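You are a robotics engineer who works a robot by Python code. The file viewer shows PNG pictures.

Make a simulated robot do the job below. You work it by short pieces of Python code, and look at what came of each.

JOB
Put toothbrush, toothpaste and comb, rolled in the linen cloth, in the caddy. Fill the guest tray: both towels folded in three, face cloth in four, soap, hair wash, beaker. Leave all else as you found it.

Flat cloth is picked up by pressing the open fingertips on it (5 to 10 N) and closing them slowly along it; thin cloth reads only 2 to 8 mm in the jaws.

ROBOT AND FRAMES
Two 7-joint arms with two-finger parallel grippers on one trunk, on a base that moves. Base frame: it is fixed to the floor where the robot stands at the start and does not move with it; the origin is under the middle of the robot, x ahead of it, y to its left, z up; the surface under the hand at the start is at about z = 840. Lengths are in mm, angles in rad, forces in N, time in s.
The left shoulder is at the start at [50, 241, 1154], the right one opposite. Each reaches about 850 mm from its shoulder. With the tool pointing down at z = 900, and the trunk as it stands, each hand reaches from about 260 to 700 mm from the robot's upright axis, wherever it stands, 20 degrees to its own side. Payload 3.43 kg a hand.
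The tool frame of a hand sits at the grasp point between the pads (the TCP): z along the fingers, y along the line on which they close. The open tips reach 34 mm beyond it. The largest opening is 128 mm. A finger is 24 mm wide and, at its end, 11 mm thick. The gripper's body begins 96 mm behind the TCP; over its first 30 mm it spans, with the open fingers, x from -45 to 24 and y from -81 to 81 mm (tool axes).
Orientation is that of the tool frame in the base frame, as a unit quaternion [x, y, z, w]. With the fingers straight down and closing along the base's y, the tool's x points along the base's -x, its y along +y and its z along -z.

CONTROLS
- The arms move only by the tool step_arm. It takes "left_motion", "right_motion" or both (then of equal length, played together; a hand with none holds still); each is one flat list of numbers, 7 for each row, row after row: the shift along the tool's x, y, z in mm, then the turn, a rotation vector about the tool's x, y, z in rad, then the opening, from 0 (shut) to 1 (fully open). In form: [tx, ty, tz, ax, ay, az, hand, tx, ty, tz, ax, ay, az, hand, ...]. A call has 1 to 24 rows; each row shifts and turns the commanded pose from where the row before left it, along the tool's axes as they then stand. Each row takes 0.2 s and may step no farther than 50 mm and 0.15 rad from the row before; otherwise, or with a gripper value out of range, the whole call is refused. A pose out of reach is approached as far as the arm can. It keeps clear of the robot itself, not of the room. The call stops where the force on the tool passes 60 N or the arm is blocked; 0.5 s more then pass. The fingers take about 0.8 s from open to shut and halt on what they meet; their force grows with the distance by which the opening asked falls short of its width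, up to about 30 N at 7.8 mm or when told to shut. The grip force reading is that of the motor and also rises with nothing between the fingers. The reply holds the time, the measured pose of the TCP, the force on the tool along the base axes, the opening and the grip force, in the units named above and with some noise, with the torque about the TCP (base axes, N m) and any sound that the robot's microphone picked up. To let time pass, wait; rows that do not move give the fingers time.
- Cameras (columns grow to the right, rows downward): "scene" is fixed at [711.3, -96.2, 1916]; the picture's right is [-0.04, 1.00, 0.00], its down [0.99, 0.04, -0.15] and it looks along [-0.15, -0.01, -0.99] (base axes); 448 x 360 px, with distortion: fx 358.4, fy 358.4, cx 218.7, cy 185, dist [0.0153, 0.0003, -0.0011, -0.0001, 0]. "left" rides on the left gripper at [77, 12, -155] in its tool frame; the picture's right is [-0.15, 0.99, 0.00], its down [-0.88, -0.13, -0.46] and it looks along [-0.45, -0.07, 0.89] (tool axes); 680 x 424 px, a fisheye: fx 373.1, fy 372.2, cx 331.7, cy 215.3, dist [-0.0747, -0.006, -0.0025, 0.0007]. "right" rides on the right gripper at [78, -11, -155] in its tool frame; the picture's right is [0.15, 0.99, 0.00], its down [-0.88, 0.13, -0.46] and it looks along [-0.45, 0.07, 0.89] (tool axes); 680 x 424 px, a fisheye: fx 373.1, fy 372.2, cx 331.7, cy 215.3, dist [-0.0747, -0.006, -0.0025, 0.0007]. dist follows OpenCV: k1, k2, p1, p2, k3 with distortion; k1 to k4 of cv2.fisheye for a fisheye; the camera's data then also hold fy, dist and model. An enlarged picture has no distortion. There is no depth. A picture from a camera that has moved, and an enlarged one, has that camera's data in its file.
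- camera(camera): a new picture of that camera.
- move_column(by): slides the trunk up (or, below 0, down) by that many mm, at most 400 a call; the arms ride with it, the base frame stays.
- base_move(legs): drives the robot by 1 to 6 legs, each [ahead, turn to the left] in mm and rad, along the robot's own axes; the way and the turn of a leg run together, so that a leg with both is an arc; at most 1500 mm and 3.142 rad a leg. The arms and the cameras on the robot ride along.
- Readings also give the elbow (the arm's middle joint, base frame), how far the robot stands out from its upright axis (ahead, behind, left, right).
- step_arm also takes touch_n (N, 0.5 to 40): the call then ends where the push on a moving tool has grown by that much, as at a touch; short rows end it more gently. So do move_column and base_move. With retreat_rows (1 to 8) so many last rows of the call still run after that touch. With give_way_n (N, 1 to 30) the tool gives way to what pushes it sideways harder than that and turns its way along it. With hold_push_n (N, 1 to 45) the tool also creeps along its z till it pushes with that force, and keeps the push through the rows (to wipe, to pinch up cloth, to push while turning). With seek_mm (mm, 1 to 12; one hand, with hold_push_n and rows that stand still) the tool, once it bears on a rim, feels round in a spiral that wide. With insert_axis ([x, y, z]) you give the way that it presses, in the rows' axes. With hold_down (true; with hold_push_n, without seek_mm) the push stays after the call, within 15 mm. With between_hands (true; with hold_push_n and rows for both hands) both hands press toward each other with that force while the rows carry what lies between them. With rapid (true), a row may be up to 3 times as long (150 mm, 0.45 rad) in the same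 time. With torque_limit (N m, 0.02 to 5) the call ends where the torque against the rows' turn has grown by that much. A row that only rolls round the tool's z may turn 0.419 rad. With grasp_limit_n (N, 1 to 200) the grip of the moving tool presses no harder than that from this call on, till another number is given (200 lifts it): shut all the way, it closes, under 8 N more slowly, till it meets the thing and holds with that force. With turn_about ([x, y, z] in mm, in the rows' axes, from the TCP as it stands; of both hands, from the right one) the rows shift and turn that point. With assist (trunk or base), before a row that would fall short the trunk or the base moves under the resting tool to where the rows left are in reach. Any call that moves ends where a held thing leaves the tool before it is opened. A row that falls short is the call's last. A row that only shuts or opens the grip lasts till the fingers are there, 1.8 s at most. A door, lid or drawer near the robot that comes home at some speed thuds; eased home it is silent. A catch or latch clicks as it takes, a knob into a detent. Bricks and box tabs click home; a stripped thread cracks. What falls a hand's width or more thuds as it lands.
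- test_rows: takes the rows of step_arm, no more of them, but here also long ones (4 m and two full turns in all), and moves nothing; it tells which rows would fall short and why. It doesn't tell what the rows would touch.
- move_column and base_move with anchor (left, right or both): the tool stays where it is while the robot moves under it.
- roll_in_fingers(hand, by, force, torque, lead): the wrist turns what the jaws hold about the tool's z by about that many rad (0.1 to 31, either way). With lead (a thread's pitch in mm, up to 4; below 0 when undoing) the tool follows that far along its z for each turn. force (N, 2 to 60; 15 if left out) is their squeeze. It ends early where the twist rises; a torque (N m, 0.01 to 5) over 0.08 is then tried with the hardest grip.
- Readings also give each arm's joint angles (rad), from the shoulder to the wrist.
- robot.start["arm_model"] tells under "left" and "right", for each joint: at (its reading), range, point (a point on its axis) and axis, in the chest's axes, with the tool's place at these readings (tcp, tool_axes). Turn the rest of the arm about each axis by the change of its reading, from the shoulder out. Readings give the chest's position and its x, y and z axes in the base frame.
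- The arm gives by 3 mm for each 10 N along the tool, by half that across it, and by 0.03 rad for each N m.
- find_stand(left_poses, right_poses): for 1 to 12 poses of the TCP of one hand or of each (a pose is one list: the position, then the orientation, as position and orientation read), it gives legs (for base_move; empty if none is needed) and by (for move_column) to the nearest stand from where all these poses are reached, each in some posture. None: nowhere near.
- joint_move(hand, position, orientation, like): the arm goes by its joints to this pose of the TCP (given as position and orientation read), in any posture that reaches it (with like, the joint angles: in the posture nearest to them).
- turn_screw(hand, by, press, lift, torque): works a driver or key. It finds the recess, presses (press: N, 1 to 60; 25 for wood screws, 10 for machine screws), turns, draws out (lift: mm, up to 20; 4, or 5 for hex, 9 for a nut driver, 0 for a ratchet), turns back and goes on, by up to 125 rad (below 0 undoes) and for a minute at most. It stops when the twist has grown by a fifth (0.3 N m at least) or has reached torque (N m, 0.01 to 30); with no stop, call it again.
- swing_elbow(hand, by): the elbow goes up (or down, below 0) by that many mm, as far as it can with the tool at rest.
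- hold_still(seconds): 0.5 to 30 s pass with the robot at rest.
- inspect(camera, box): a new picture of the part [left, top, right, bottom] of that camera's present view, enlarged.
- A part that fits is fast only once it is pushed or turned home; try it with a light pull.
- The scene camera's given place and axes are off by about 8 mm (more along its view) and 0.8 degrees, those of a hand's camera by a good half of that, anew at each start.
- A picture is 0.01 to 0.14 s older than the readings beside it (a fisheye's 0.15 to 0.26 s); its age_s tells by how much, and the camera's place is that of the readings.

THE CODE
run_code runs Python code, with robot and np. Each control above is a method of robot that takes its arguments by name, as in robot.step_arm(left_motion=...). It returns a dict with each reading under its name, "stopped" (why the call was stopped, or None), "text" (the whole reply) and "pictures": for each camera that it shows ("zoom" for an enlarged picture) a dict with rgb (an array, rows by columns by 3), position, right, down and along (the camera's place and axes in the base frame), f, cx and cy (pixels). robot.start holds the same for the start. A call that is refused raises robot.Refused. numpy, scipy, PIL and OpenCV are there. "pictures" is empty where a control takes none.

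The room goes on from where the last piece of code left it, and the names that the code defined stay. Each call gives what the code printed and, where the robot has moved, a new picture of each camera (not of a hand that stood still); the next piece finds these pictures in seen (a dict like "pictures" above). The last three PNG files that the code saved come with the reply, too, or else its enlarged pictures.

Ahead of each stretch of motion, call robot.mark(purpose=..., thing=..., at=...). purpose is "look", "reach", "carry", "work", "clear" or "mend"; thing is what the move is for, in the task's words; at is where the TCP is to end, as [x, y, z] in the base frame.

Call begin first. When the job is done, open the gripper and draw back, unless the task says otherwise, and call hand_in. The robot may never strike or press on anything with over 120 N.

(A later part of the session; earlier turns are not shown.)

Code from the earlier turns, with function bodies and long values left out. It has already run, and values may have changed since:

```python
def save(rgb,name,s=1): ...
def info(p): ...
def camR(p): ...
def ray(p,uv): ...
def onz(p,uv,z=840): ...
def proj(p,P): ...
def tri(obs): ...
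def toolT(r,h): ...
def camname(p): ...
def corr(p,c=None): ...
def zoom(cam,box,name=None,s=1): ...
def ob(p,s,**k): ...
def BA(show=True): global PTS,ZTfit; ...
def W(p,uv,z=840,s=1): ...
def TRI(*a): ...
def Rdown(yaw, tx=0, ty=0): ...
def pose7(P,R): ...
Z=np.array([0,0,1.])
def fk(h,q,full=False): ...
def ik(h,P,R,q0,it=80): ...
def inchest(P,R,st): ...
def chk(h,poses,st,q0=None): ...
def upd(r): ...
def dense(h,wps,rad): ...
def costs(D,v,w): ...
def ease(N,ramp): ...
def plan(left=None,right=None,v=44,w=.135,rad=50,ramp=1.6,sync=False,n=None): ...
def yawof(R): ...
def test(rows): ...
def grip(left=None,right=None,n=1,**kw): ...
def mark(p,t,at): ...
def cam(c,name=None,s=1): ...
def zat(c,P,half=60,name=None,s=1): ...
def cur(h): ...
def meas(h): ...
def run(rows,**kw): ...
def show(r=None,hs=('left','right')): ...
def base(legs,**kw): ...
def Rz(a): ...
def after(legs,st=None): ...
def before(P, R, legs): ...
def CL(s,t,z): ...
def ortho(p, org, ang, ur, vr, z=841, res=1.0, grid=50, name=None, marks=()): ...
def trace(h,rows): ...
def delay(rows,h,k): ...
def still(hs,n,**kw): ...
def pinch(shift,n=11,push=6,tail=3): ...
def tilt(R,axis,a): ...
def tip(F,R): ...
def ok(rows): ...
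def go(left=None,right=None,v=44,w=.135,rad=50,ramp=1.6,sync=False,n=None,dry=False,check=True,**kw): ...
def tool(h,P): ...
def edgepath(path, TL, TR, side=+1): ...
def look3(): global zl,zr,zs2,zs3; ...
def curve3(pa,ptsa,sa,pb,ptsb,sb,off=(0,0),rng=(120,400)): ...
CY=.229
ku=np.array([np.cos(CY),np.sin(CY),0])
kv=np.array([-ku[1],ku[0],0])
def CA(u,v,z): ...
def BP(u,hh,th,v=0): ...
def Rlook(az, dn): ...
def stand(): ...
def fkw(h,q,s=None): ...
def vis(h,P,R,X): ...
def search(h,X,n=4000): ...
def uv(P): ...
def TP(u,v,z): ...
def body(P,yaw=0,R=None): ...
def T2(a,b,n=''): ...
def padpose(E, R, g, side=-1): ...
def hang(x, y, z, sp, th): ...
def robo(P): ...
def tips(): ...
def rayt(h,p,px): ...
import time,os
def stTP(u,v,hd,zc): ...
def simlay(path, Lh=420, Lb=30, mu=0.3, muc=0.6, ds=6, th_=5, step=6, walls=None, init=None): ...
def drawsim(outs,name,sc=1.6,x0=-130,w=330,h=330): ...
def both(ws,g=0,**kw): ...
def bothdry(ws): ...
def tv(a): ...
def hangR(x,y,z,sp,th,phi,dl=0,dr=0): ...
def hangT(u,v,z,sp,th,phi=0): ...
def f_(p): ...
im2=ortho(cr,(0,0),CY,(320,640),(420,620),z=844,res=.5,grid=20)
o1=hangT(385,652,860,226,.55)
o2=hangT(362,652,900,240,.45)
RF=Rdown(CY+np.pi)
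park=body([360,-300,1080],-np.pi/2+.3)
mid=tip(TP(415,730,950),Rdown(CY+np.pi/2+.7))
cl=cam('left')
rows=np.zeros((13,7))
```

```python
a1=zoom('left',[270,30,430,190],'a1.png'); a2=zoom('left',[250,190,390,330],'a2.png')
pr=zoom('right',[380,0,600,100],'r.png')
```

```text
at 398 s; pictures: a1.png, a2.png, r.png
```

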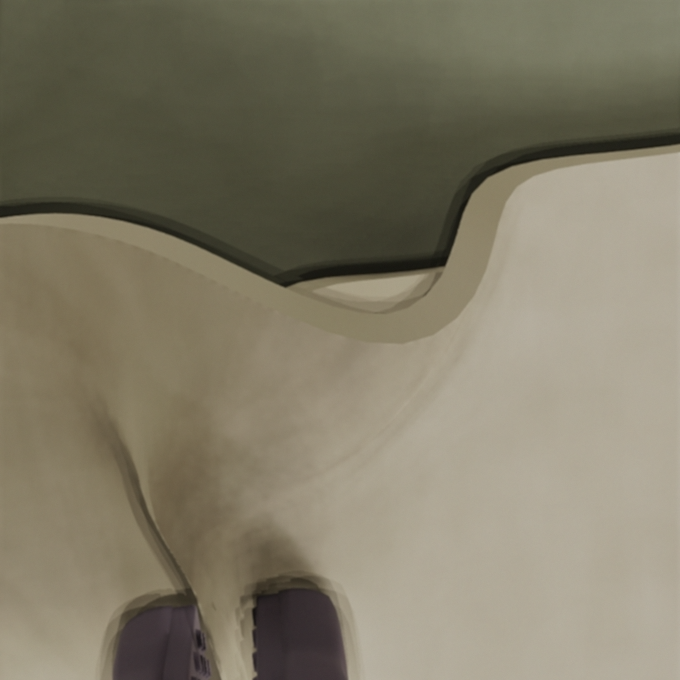

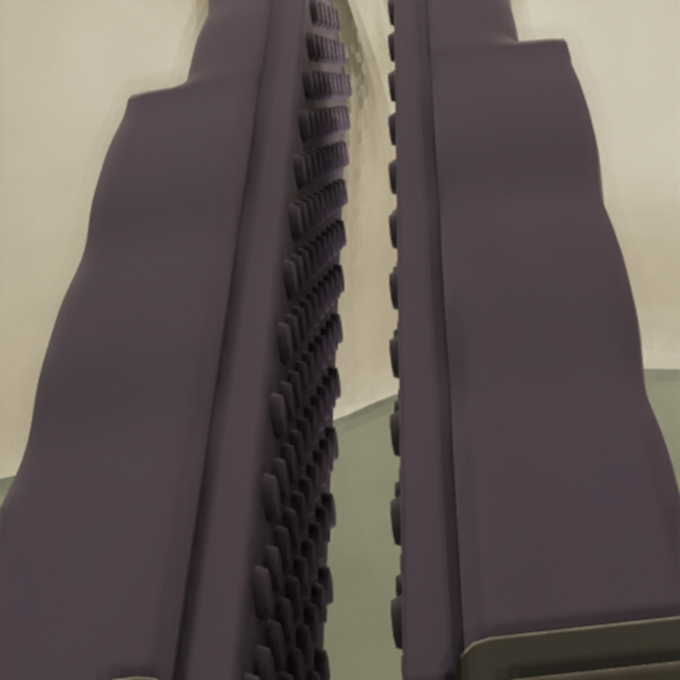

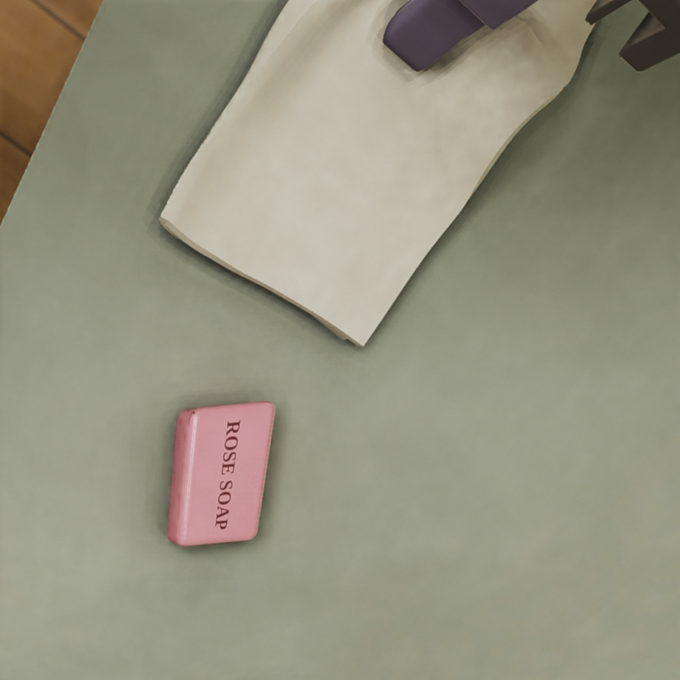

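```python
mark('carry','face cloth',TP(437,651,1110))
go(left=[(TP(437,651,1010),RF,0)],v=18)
time.sleep(.7)
a1=zoom('left',[170,0,490,250],'a1.png'); pr=zoom('right',[300,0,680,200],'r.png')
```

```text
t 400.7 stopped: None
  left [ 276.1  734.7 1010.1] yaw -2.913 zax [-0.006, -0.005, -1.0] F [0.5, -0.2, -0.7] w 6.3 grip 4.8 q [1.79, 0.23, -1.69, 1.52, -1.34, 1.51, 1.25]
at 401 s; pictures: scene, left, a1.png, r.png
```

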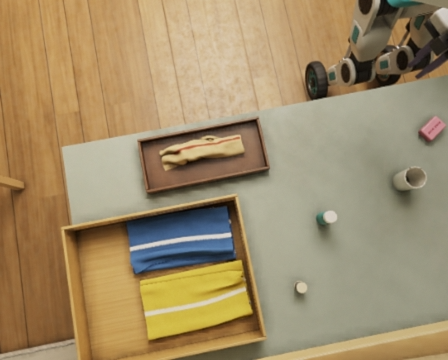

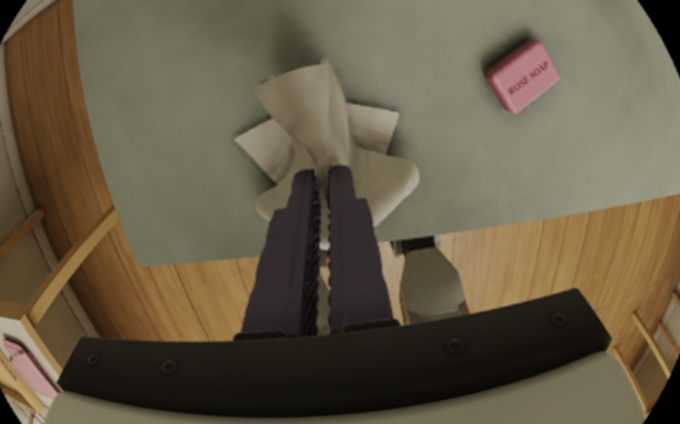

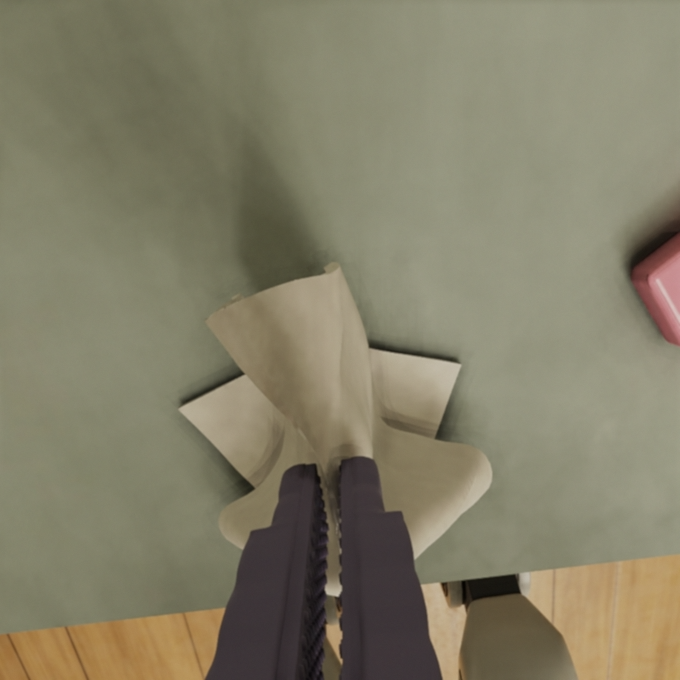

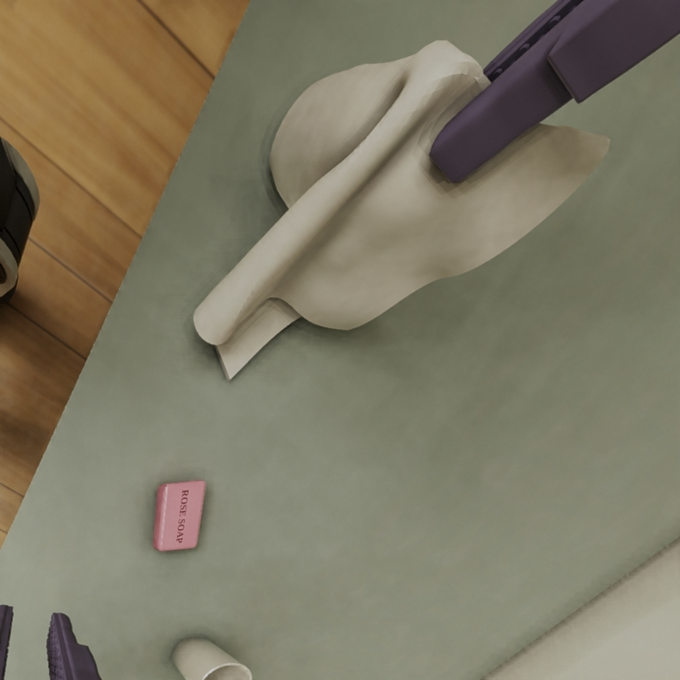

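```python
print(np.round(uv(W(a1,[(180,409),(245,375),(255,488),(461,364),(370,348),(436,438)],845))).tolist())
for l_,r_ in [((461,364),(230,378)),((338,265),(610,140)),((207,320),(610,140)),((270,290),(610,140)),((338,265),(345,328)),((338,265),(440,278)),((490,470),(205,335))]:
    Q=TRI((a1,l_,1),(pr,r_,1)); print(l_,r_,np.round(uv(Q[0])),Q[1])
print(uv(tips()))
a2=zoom('left',[230,30,430,230],'a2.png'); pr2=zoom('right',[400,0,660,130],'r.png')
```

```text
[[438.0, 733.0, 845.0], [451.0, 695.0, 845.0], [389.0, 703.0, 845.0], [441.0, 586.0, 845.0], [455.0, 630.0, 845.0], [404.0, 601.0, 845.0]]
(461, 364) (230, 378) [[441. 585. 845.]] [0.3, 0.3]
(338, 265) (610, 140) [[494. 647. 999.]] [12.1, 12.1]
(207, 320) (610, 140) [[496. 676. 981.]] [2.7, 2.7]
(270, 290) (610, 140) [[496. 662. 988.]] [5.2, 5.2]
(338, 265) (345, 328) [[496. 641. 872.]] [0.6, 0.6]
(338, 265) (440, 278) [[499. 642. 938.]] [1.9, 1.9]
(490, 470) (205, 335) [[393. 580. 877.]] [1.7, 1.7]
[[ 435.5  652.7  976.1]
 [ 348.3  340.  1045. ]]
at 401 s; pictures: a2.png, r.png
```

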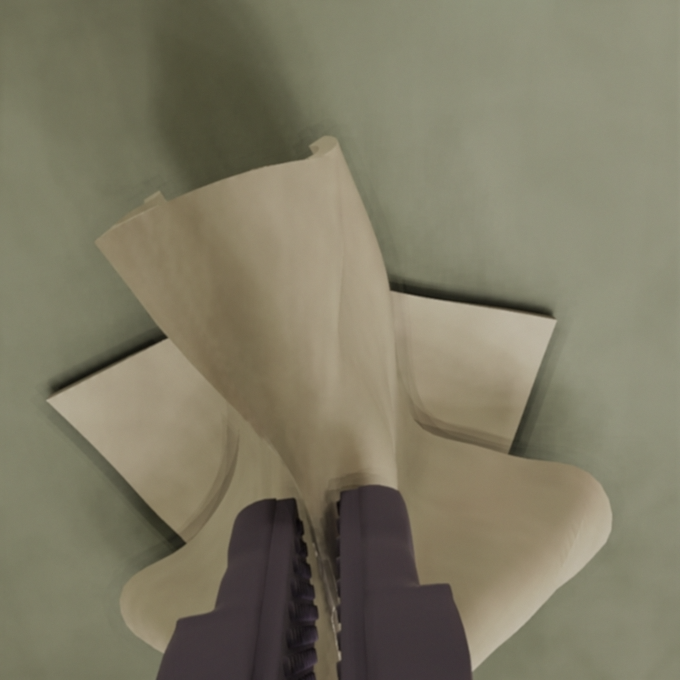

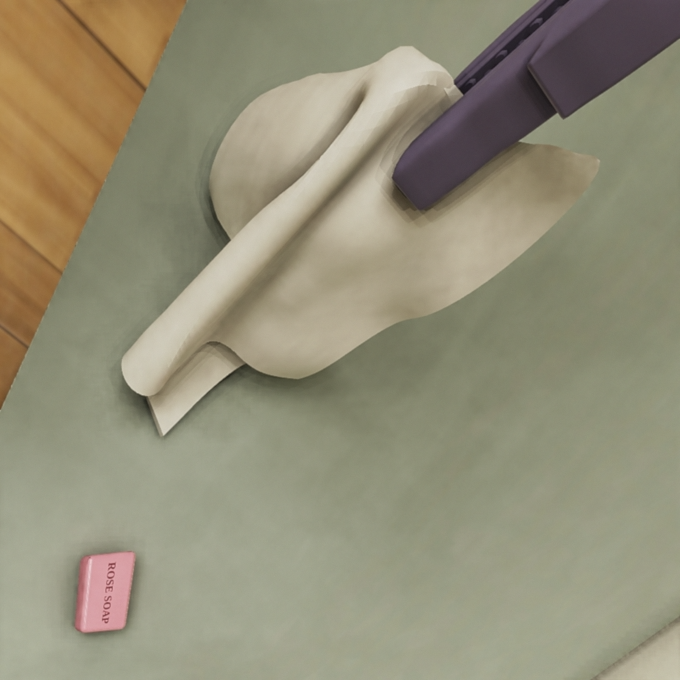

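```python
mark('mend','face cloth',TP(350,652,905))
go(left=[(*tip(TP(392,652,935),RF),0),(*tip(TP(350,652,874),RF),0)],v=18)
go(left=[(*tip(TP(350,652,878),RF),36)],v=3,ramp=0)
RL=Rdown(CY+np.pi/2+.41)
go(left=[(*tip(TP(355,660,925),RF),36),(*tip(TP(410,715,935),RL),32)],v=30,rad=20)
cl=cam('left'); im1=ortho(cl,(0,0),CY,(300,540),(530,800),z=845,res=.45,grid=20,name='o.png')
pr2=zoom('right',[400,0,660,130],'r.png')
```

```text
t 403.0 stopped: None
  left [191.6 715.9 905.9] yaw -2.913 zax [0.004, -0.004, -1.0] F [0.0, 0.0, 0.4] w 6.3 grip 4.2 q [1.68, 0.27, -1.84, 1.88, -1.54, 1.31, 1.56]
t 403.9 stopped: None
  left [193.3 715.  911.1] yaw -2.913 zax [0.004, -0.004, -1.0] F [0.6, -0.1, 0.6] w 36.4 grip 0.2 q [1.69, 0.27, -1.83, 1.87, -1.53, 1.31, 1.56]
t 406.9 stopped: None
  left [236.8 788.7 967. ] yaw 2.208 zax [-0.004, 0.002, -1.0] F [-0.6, -0.1, -0.4] w 32.4 grip 0.2 q [1.72, 0.44, -1.72, 1.77, -1.45, 1.46, 0.12]
at 407 s; pictures: scene, left, o.png, r.png
```

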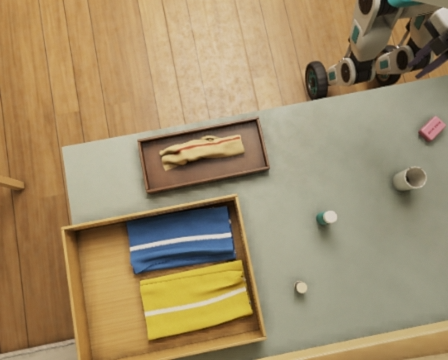

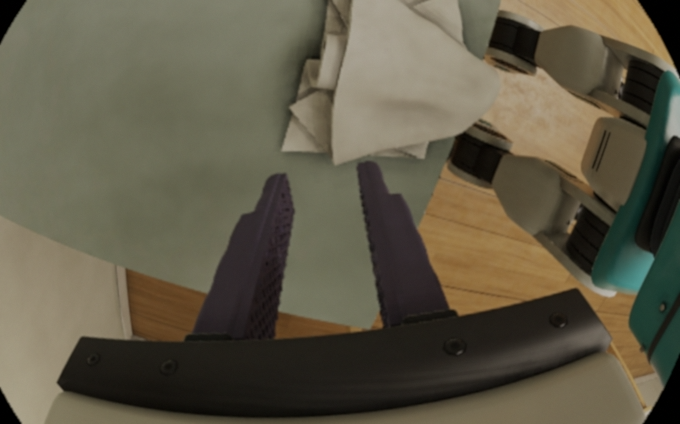

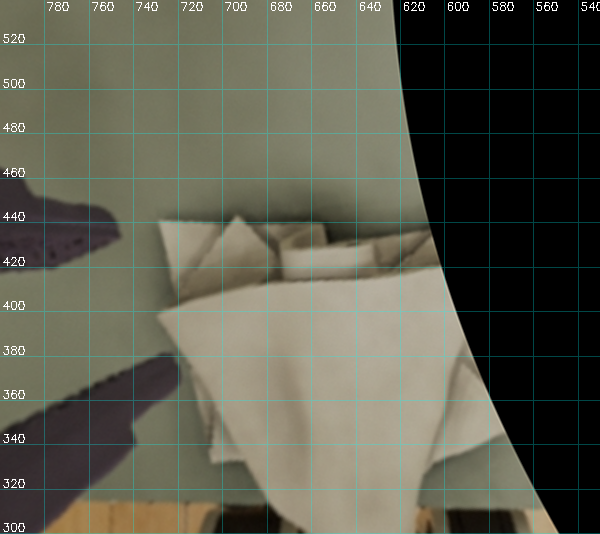

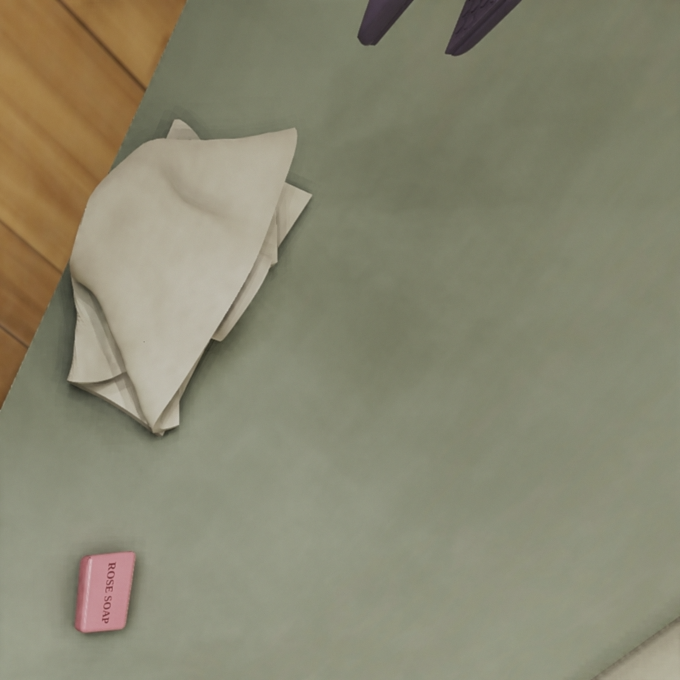

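```python
a1=zoom('left',[250,0,430,180],'a1.png'); a2=zoom('right',[420,0,550,70],'a2.png'); pl=zoom('left',[200,0,520,150],'l.png')
```

```text
at 407 s; pictures: a1.png, a2.png, l.png
```

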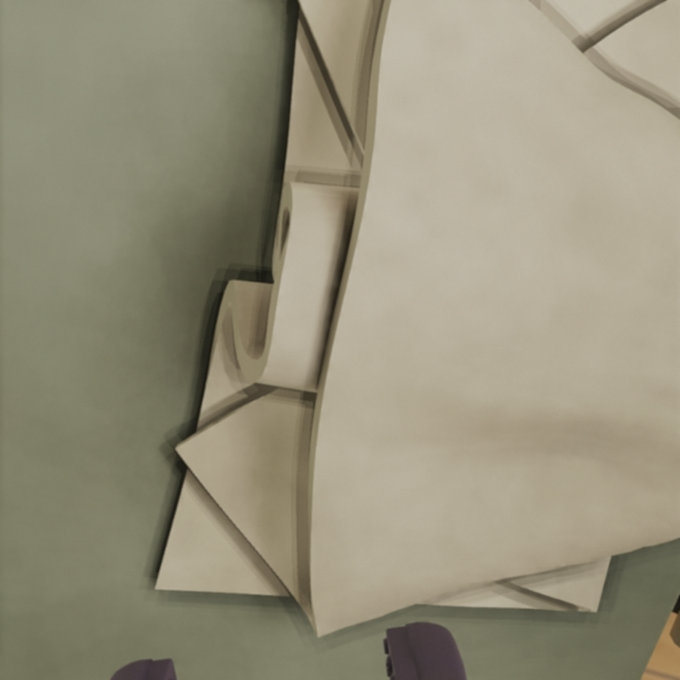

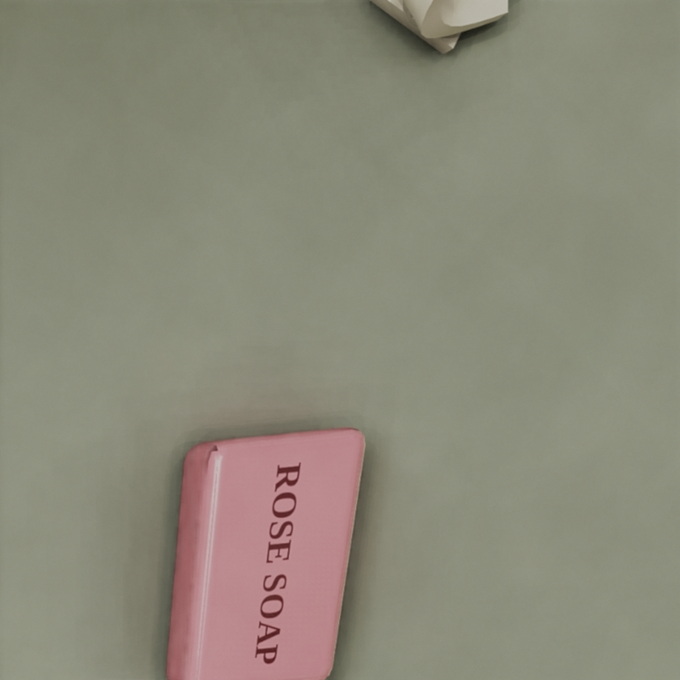

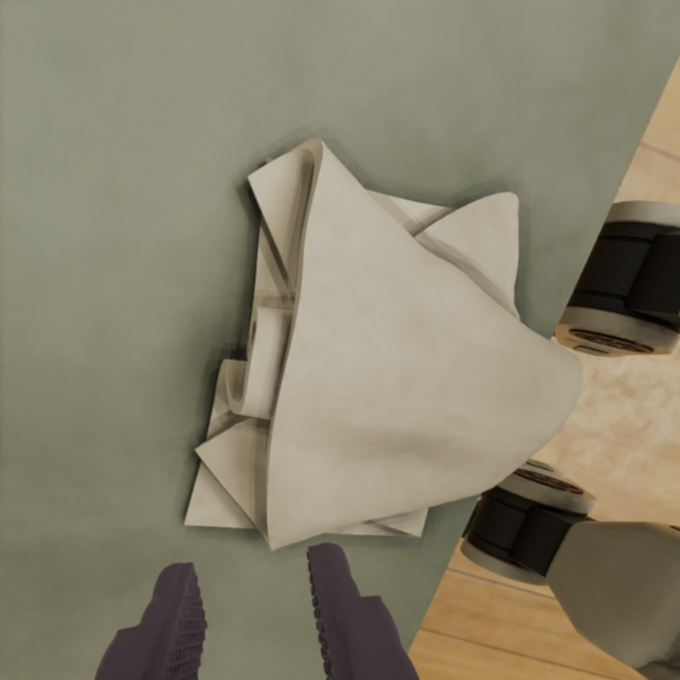

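```python
LL=W(a1,(157,588),845).ravel(); print(np.round(uv(LL)),np.round(uv(W(a1,[(187,470),(290,597),(176,448)],847))).tolist())
b=tv(.88); Rb=Rdown(CY+np.pi/2+.88); g=30
F=LL-b*9+b*g/2; F[2]=0
mark('mend','face cloth',F+878*Z)
go(left=[(F+925*Z,Rb,g),(F+880*Z,Rb,g)],v=22,rad=15)
still(['left'],4,hold_push_n=4)
d=tv(1.05)*70; s=Rb.T@d; s[2]=0
rows=np.zeros((7,7)); rows[:,:3]=s/7; rows[:,6]=g/128
run({'left':rows},hold_push_n=4)
P,_=cur('left'); go(left=[(P+16*Z-10*b,Rb,g)],v=12)
pl=zoom('left',[200,0,560,260],'l.png'); pr2=zoom('right',[400,0,660,130],'r.png')
```

```text
[[440. 728. 845.]] [[439.0, 698.0, 847.0], [407.0, 721.0, 847.0], [442.0, 693.0, 847.0]]
t 409.0 stopped: None
  left [265.6 813.4 879.5] yaw 2.682 zax [-0.002, -0.001, -1.0] F [0.4, -0.1, 0.7] w 30.5 grip 0.1 q [1.57, 0.43, -1.82, 1.62, -1.58, 1.32, 0.48]
t 410.0 stopped: None
  left [266.2 814.3 877.5] yaw 2.680 zax [-0.001, -0.004, -1.0] F [-0.6, -0.7, 4.3] w 30.7 grip 0.4 q [1.56, 0.43, -1.82, 1.62, -1.58, 1.32, 0.47]
t 411.8 stopped: None
  left [287.7 880.4 878.8] yaw 2.680 zax [-0.001, -0.004, -1.0] F [-0.1, -1.2, 4.3] w 30.7 grip 0.6 q [1.56, 0.54, -1.81, 1.52, -1.56, 1.32, 0.27]
t 413.2 stopped: None
  left [281.8 872.1 890.6] yaw 2.679 zax [-0.002, 0.0, -1.0] F [1.2, -0.5, -0.3] w 30.6 grip 0.1 q [1.58, 0.54, -1.8, 1.56, -1.56, 1.35, 0.31]
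at 413 s; pictures: scene, left, l.png, r.png
```

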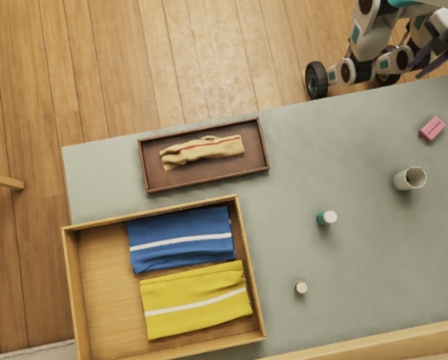

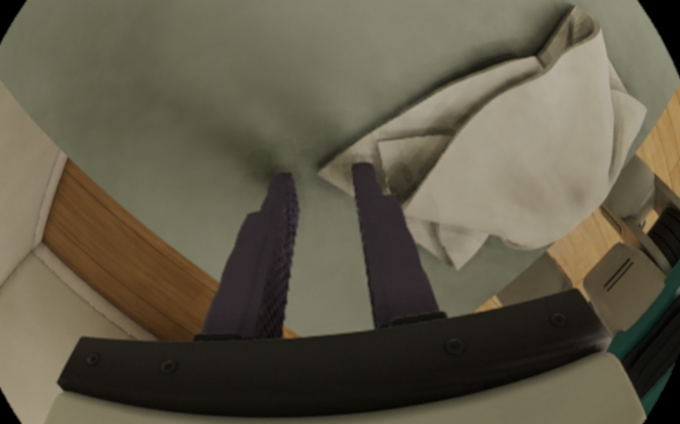

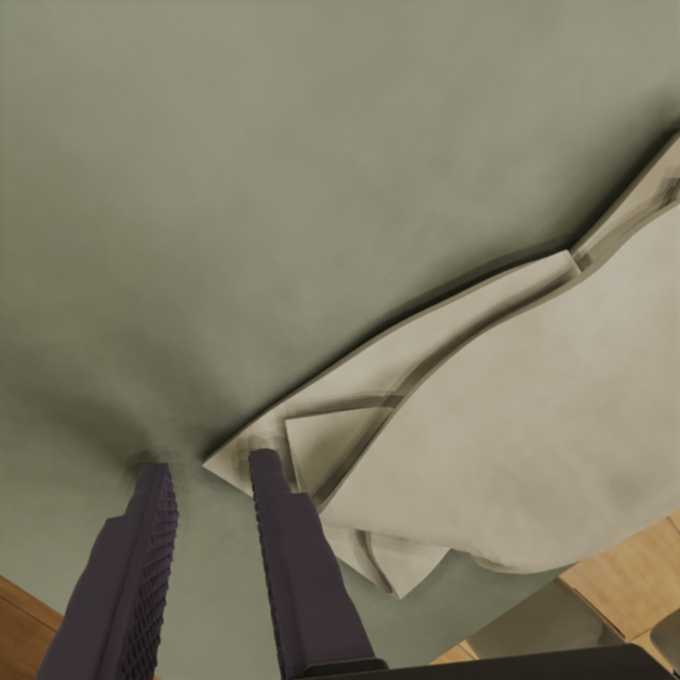

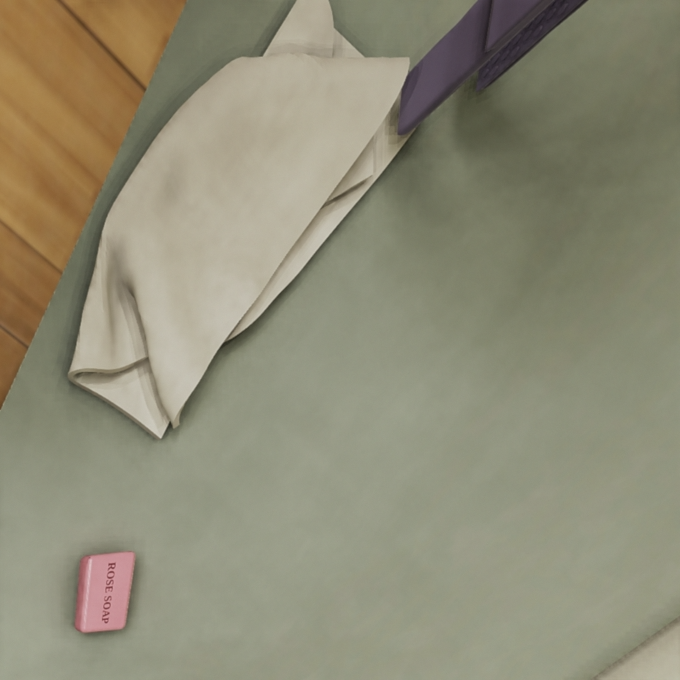

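```python
a1=zoom('left',[300,90,440,230],'a1.png'); a2=zat('right',TP(435,610,850),36,'a2.png')
im1=ortho(zoom('left',[280,0,680,300]),(0,0),CY,(300,520),(560,820),z=846,res=.5,grid=20); im2=ortho(pr2,(0,0),CY,(300,520),(560,820),z=846,res=.5,grid=20)
save(np.hstack([im1,im2]),'o.png')
```

```text
Traceback (most recent call last):
  File "code177", line 1, in <module>
    a1=zoom('left',[300,90,440,230],'a1.png'); a2=zat('right',TP(435,610,850),36,'a2.png')
                                                  ~~~^^^^^^^^^^^^^^^^^^^^^^^^^^^^^^^^^^^^^
  File "code14", line 90, in zat
    return zoom(c,b,name,s)
  File "code11", line 17, in zoom
    r=robot.inspect(camera=cam,box=[int(b) for b in box]); p=r['pictures']['zoom']; p['cam']=cam
Refused: -3 is not a number from 0 to 424
at 413 s; pictures: a1.png
```

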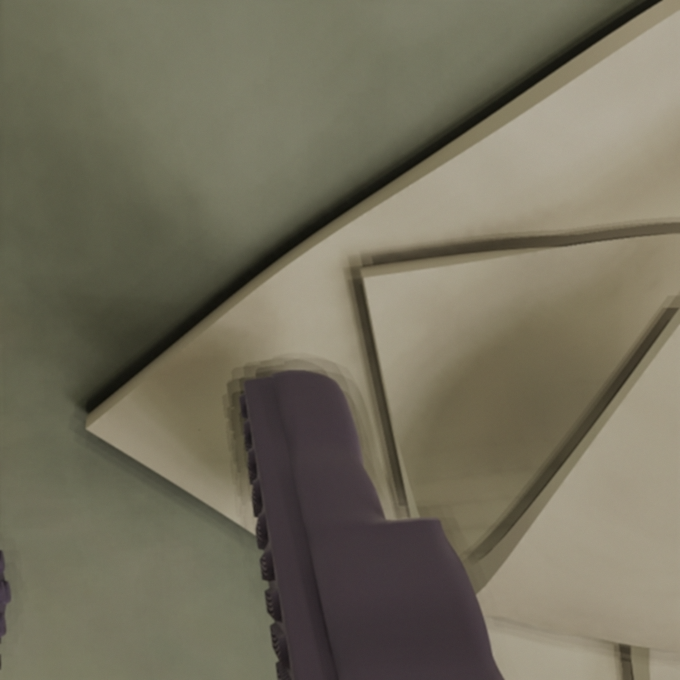

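```python
print('LL,hem,side',np.round(uv(W(a1,[(87,428),(340,228),(660,22),(253,535)],845))).tolist())
print('UL, flap edges',np.round(uv(W(a1,[(362,270),(408,515),(670,232)],849))).tolist())
pl=zoom('left',[280,0,680,300],'l.png')
im1=ortho(pl,(0,0),CY,(300,520),(560,820),z=846,res=.5,grid=20); im2=ortho(pr2,(0,0),CY,(300,520),(560,820),z=846,res=.5,grid=20)
save(np.hstack([im1,im2]),'o.png')
a2=zoom('right',[400,0,560,30],'a2.png')
```

```text
LL,hem,side [[476.0, 786.0, 845.0], [471.0, 747.0, 845.0], [461.0, 706.0, 845.0], [450.0, 782.0, 845.0]]
UL, flap edges [[466.0, 748.0, 849.0], [439.0, 766.0, 849.0], [443.0, 720.0, 849.0]]
at 413 s; pictures: l.png, o.png, a2.png
```

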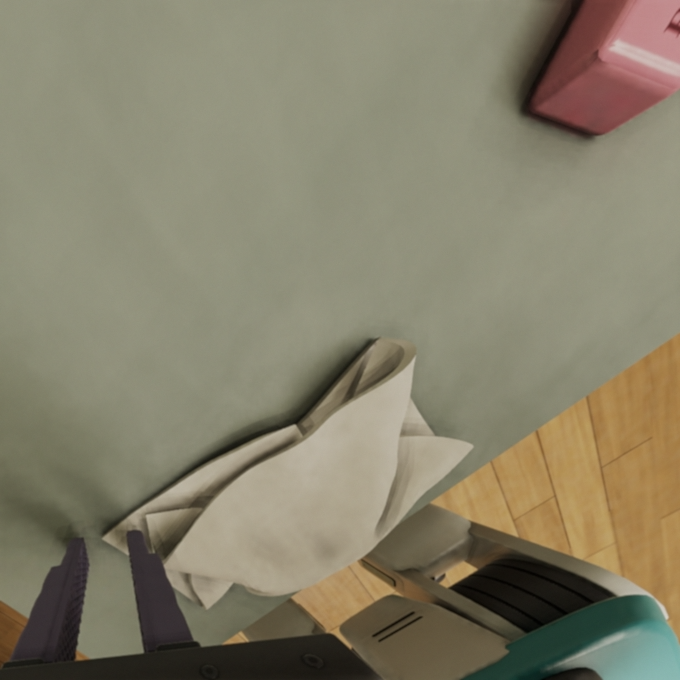

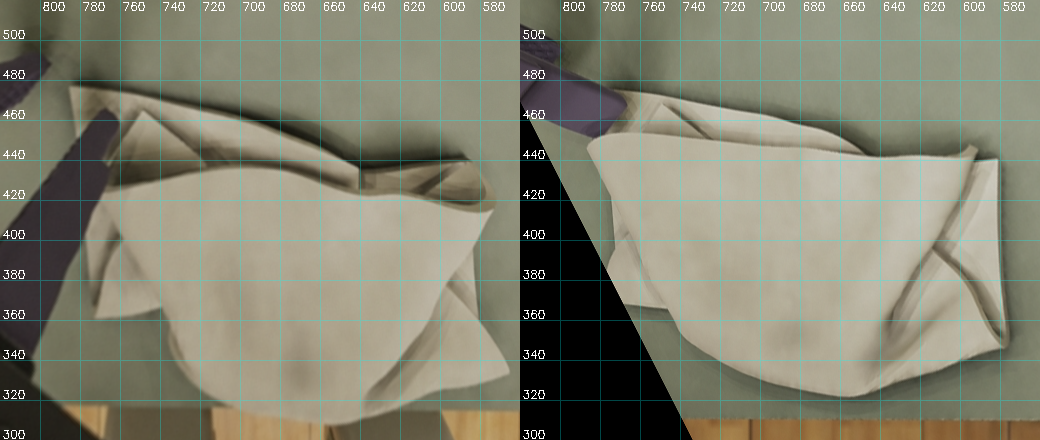

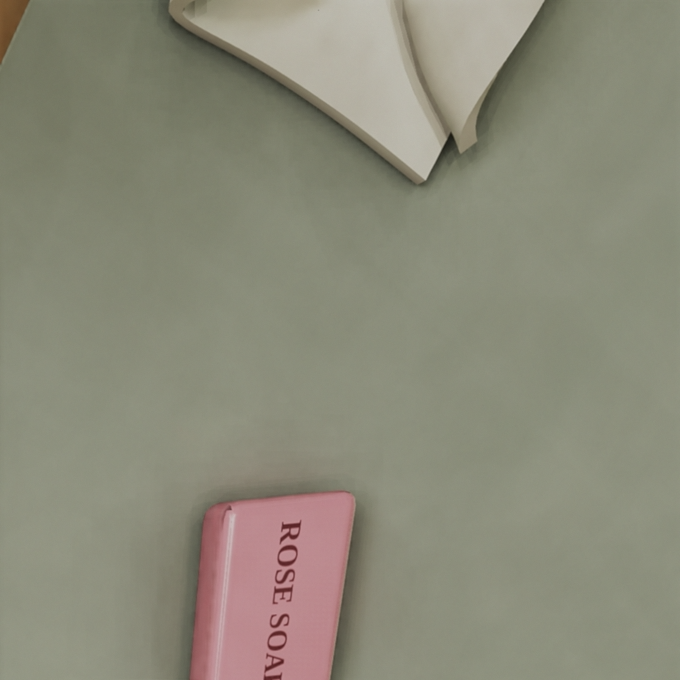

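```python
RL=Rdown(CY+np.pi/2+.15); g=26
F=TP(458,784.5,0)
go(left=[(F+894*Z+4*kv+6*ku,RL,g),(F+880*Z,RL,g)],v=12,rad=8)
still(['left'],4,hold_push_n=6)
def pinch2(h,g,shift,n=5,last=13):
    P,R=cur(h); s=R.T@np.array(shift,float); s[2]=0
    r=np.zeros((n+5,7)); r[:n,6]=np.linspace(g,last,n+1)[1:]/128; r[1:n+3,:3]=s/(n+2); r[:,0]+=1e-3
    return r
run({'left':pinch2('left',g,-tv(.15)*6,n=3)},hold_push_n=6)
a1=zat('left',tips()[0],80,'a1.png')
```

```text
t 415.3 stopped: None
  left [267.6 866.  881.7] yaw 1.948 zax [0.002, 0.003, -1.0] F [-0.8, -0.3, 0.8] w 27.6 grip 0.1 q [1.56, 0.56, -1.8, 1.63, -1.6, 1.34, -0.37]
t 416.5 stopped: None
  left [268.2 867.3 877.1] yaw 1.948 zax [0.006, 0.001, -1.0] F [-2.0, 0.3, 5.9] w 26.5 grip 0.1 q [1.55, 0.56, -1.8, 1.62, -1.6, 1.33, -0.37]
t 418.7 stopped: None
  left [265.1 865.2 877.9] yaw 1.948 zax [0.004, -0.005, -1.0] F [1.8, 0.3, 6.4] w 0.0 grip 23.4 q [1.55, 0.56, -1.8, 1.65, -1.61, 1.32, -0.36]
at 419 s; pictures: scene, left, a1.png
```

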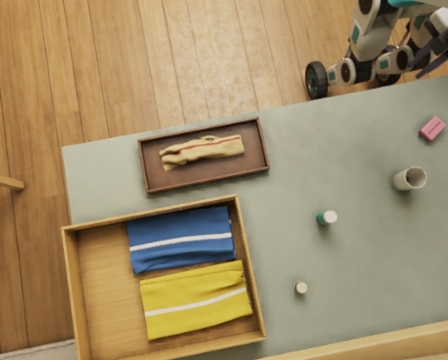

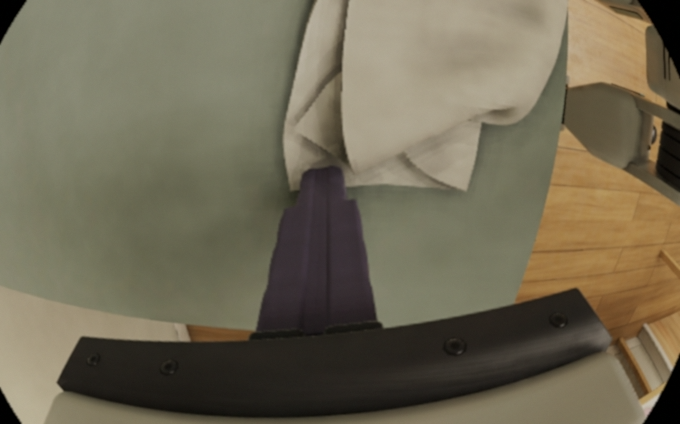

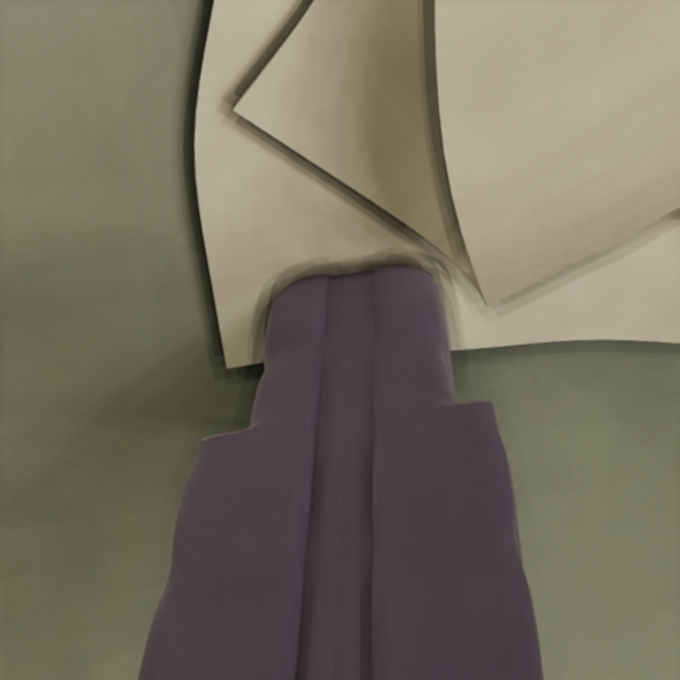

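```python
print(np.round(uv(W(a1,[(226,368),(196,150),(452,350),(670,343)],845)),1).tolist(), np.round(uv(W(a1,[(487,303)],870))).tolist(),np.round(uv(W(a1,[(234,108),(430,250)],852))).tolist())
C=W(a1,(226,368),845).ravel(); S=W(a1,(452,350),845).ravel(); d=(C-S)/np.linalg.norm(C-S); aL=np.arctan2(d@kv,d@ku); print(aL)
g=38; RL=Rdown(CY+np.pi/2+aL); F=C-d*(8+g/2)+tv(aL-np.pi/2)*2; F[2]=0
P,R=cur('left')
go(left=[(P+10*Z,R,0),(F+890*Z,RL,g)],v=6,rad=5)
a1=zat('left',tips()[0],80,'a1.png'); print(uv(tips()))
```

```text
[[470.4, 784.3, 845.0], [472.9, 755.1, 845.0], [440.6, 781.5, 845.0], [412.0, 780.3, 845.0]] [[438.0, 765.0, 870.0]] [[467.0, 748.0, 852.0], [444.0, 765.0, 852.0]]
0.09288719636596567
t 420.0 stopped: None
  left [253.6 861.  885.9] yaw 1.893 zax [0.002, -0.004, -1.0] F [0.2, 0.5, 0.2] w 38.0 grip 0.0 q [1.57, 0.58, -1.8, 1.7, -1.6, 1.34, -0.38]
[[ 442.5  780.8  851.9]
 [ 347.4  339.1 1045.9]]
at 420 s; pictures: scene, left, a1.png
```

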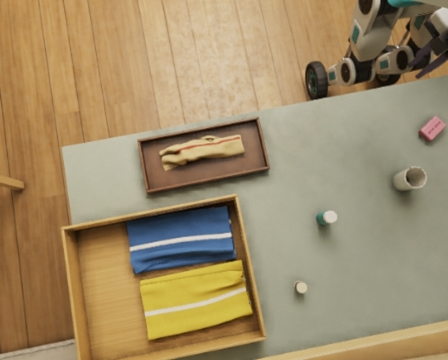

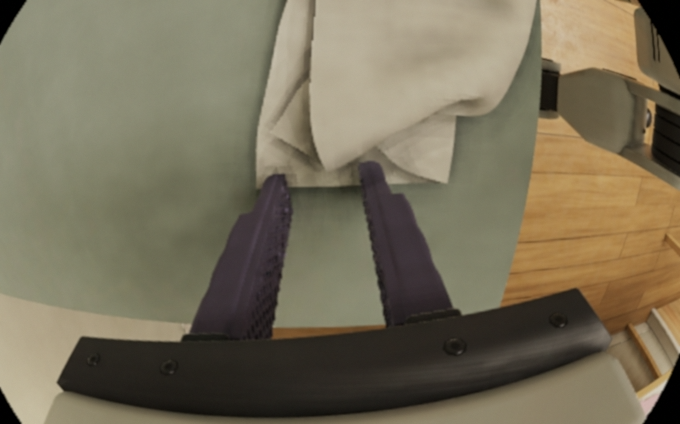

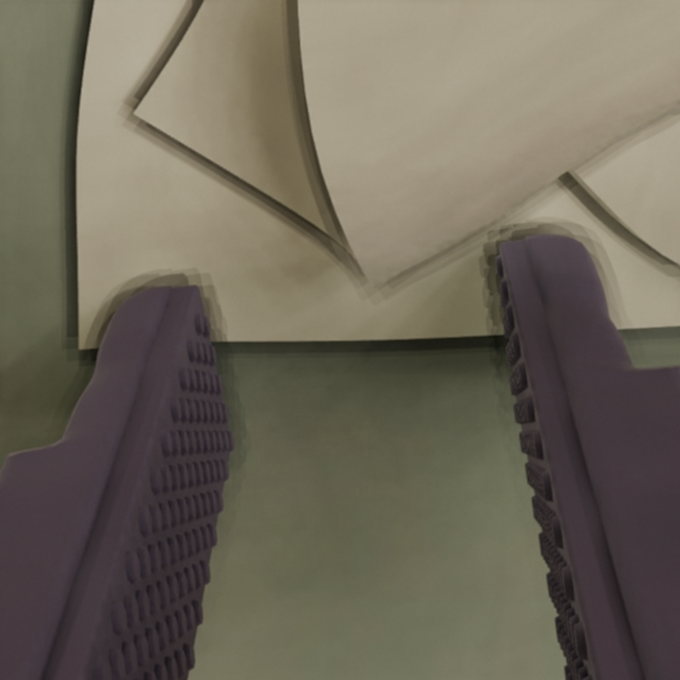

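```python
print(np.round(tool('left',W(a1,(78,350),845).ravel()),1),np.round(tool('left',W(a1,(370,340),845).ravel()),1),[np.round(tool('left',W(a1,(372,288),z_).ravel()),1).tolist() for z_ in(860,870,880)])
P,R=cur('left'); P=P+d*2.5; P[2]=880
go(left=[(P,R,38)],v=4,ramp=0)
still(['left'],4,hold_push_n=6)
run({'left':pinch2('left',38,-d*2,n=7)},hold_push_n=6)
a1=zat('left',tips()[0],80,'a1.png')
```

```text
[  2.7 -36.8  40.9] [-1.5  3.2 40.9] [[11.6, 5.4, 25.9], [15.3, 6.0, 16.0], [19.0, 6.5, 6.0]]
t 420.9 stopped: None
  left [255.  859.8 879.7] yaw 1.893 zax [0.0, -0.003, -1.0] F [0.3, 0.6, 0.8] w 38.0 grip 0.1 q [1.56, 0.58, -1.8, 1.69, -1.61, 1.33, -0.38]
t 421.8 stopped: None
  left [254.  860.9 877.1] yaw 1.895 zax [0.0, -0.003, -1.0] F [-0.5, 0.4, 6.6] w 38.0 grip 0.0 q [1.55, 0.57, -1.8, 1.69, -1.61, 1.33, -0.38]
t 426.4 stopped: None
  left [253.6 860.1 877.9] yaw 1.893 zax [0.001, -0.006, -1.0] F [1.3, -0.6, 6.4] w 0.0 grip 23.2 q [1.55, 0.58, -1.8, 1.69, -1.61, 1.33, -0.38]
at 426 s; pictures: scene, left, a1.png
```

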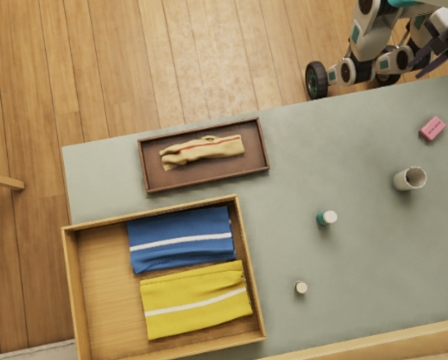

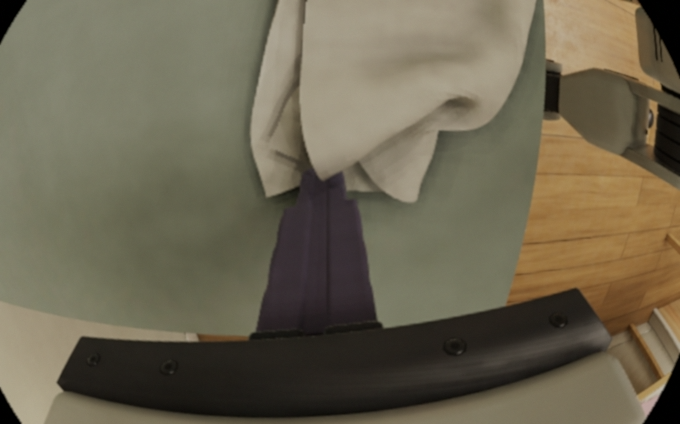

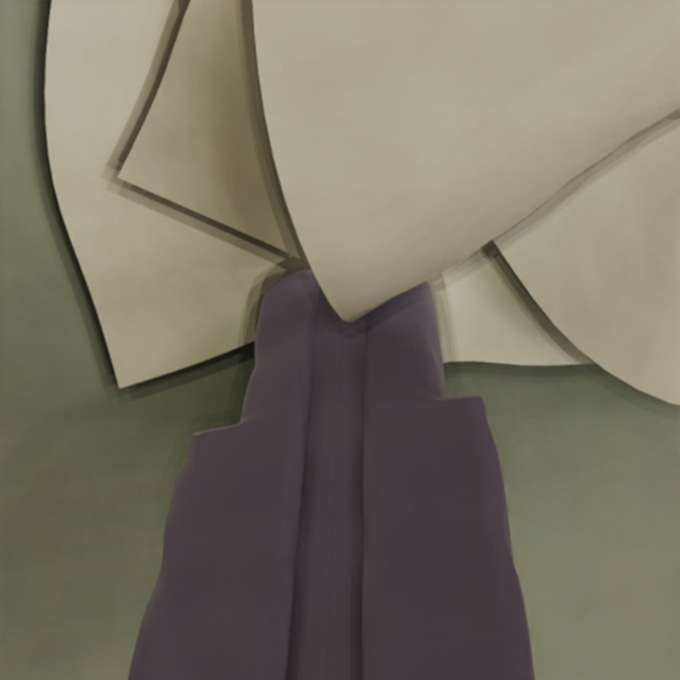

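```python
C=W(a1,(118,387),845).ravel(); S=W(a1,(255,343),845).ravel(); Hm=W(a1,(45,130),845).ravel()
print(np.round(uv([C,S,Hm]),1).tolist(),np.round(uv(W(a1,[(120,177),(300,262)],852))).tolist())
P,R=cur('left'); RL=Rdown(CY+np.pi/2+.2)
F=C-tv(.2)*9+tv(.2-np.pi/2)*13; F[2]=0
go(left=[(P+12*Z+3*kv,R,0),(F+892*Z,RL,0)],v=8,rad=6)
a1=zat('left',tips()[0],80,'a1.png'); print(uv(tips()))
```

```text
[[473.0, 783.1, 845.0], [454.1, 777.6, 845.0], [477.7, 748.1, 845.0]] [[468.0, 752.0, 852.0], [447.0, 764.0, 852.0]]
t 428.1 stopped: None
  left [278.7 854.1 888.6] yaw 2.003 zax [-0.004, 0.005, -1.0] F [0.1, -0.2, -0.2] w 0.0 grip 23.6 q [1.56, 0.5, -1.78, 1.58, -1.58, 1.36, -0.32]
[[ 465.2  768.7  854.6]
 [ 347.5  339.  1045.7]]
at 428 s; pictures: scene, left, a1.png
```

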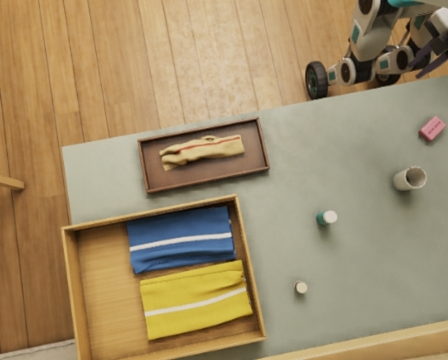

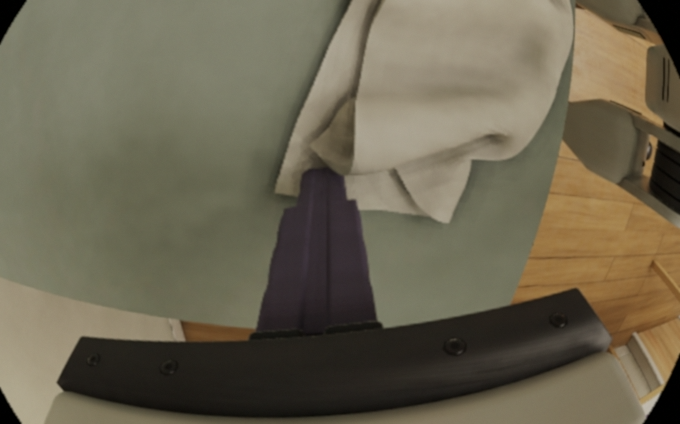

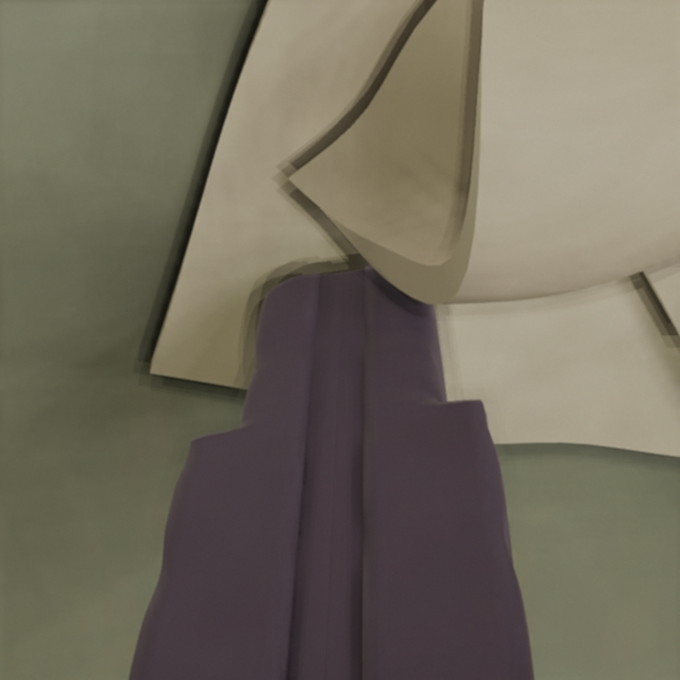

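```python
for px in [(150,373),(215,160),(265,0),(245,388),(500,443),(680,455)]: print(px,np.round(tool('left',W(a1,px,845).ravel()),1),np.round(uv(W(a1,px,845))))
for px,z_ in [((287,178),852),((370,265),856),((440,302),870)]: print('flap',np.round(tool('left',W(a1,px,z_).ravel()),1))
pl=zoom('left',[200,0,620,300],'l.png'); pr2=zoom('right',[400,0,660,130],'r.png')
```

```text
(150, 373) [ -3.  -28.4  43.6] [[492. 777. 845.]]
(215, 160) [ 25.8 -13.5  43.4] [[484. 746. 845.]]
(265, 0) [45.1 -3.4 43.3] [[478. 725. 845.]]
(245, 388) [ -7.2 -15.6  43.6] [[479. 779. 845.]]
(500, 443) [-21.1  19.3  43.8] [[442. 786. 845.]]
(680, 455) [-26.8  45.1  43.8] [[416. 786. 845.]]
flap [24.  -3.9 36.4]
flap [12.3  5.2 32.5]
flap [11.4 13.5 18.6]
at 428 s; pictures: l.png, r.png
```

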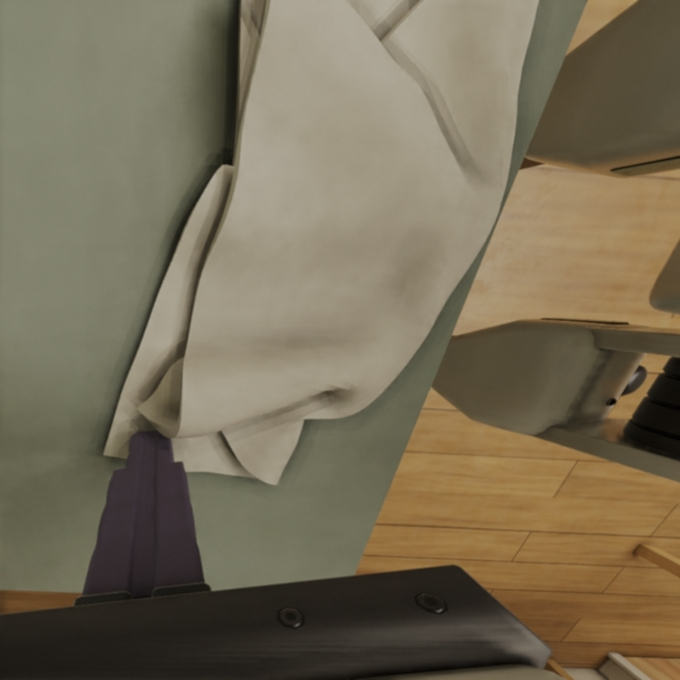

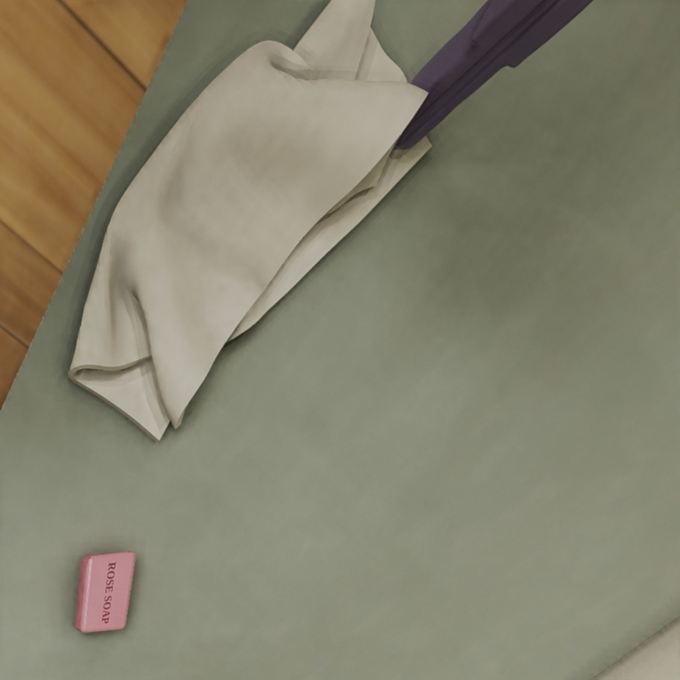

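```python
P,R=cur('left'); aL=-.2; g=38; RL=Rdown(CY+np.pi/2+aL)
F=TP(492,777,0)-tv(aL)*(8+g/2)+tv(aL-np.pi/2)*11
go(left=[(P+10*kv+4*Z,R,10),(F+894*Z+4*kv,RL,g),(F+890*Z,RL,g)],v=7,rad=5)
a1=zat('left',tips()[0],80,'a1.png'); print(uv(tips()))
```

```text
t 429.8 stopped: None
  left [275.2 857.4 889.6] yaw 1.596 zax [-0.001, 0.004, -1.0] F [0.4, 0.0, 0.3] w 38.0 grip 0.0 q [1.56, 0.52, -1.77, 1.6, -1.59, 1.37, -0.72]
[[ 462.6  772.7  855.6]
 [ 347.5  339.  1045.7]]
at 430 s; pictures: scene, left, a1.png
```

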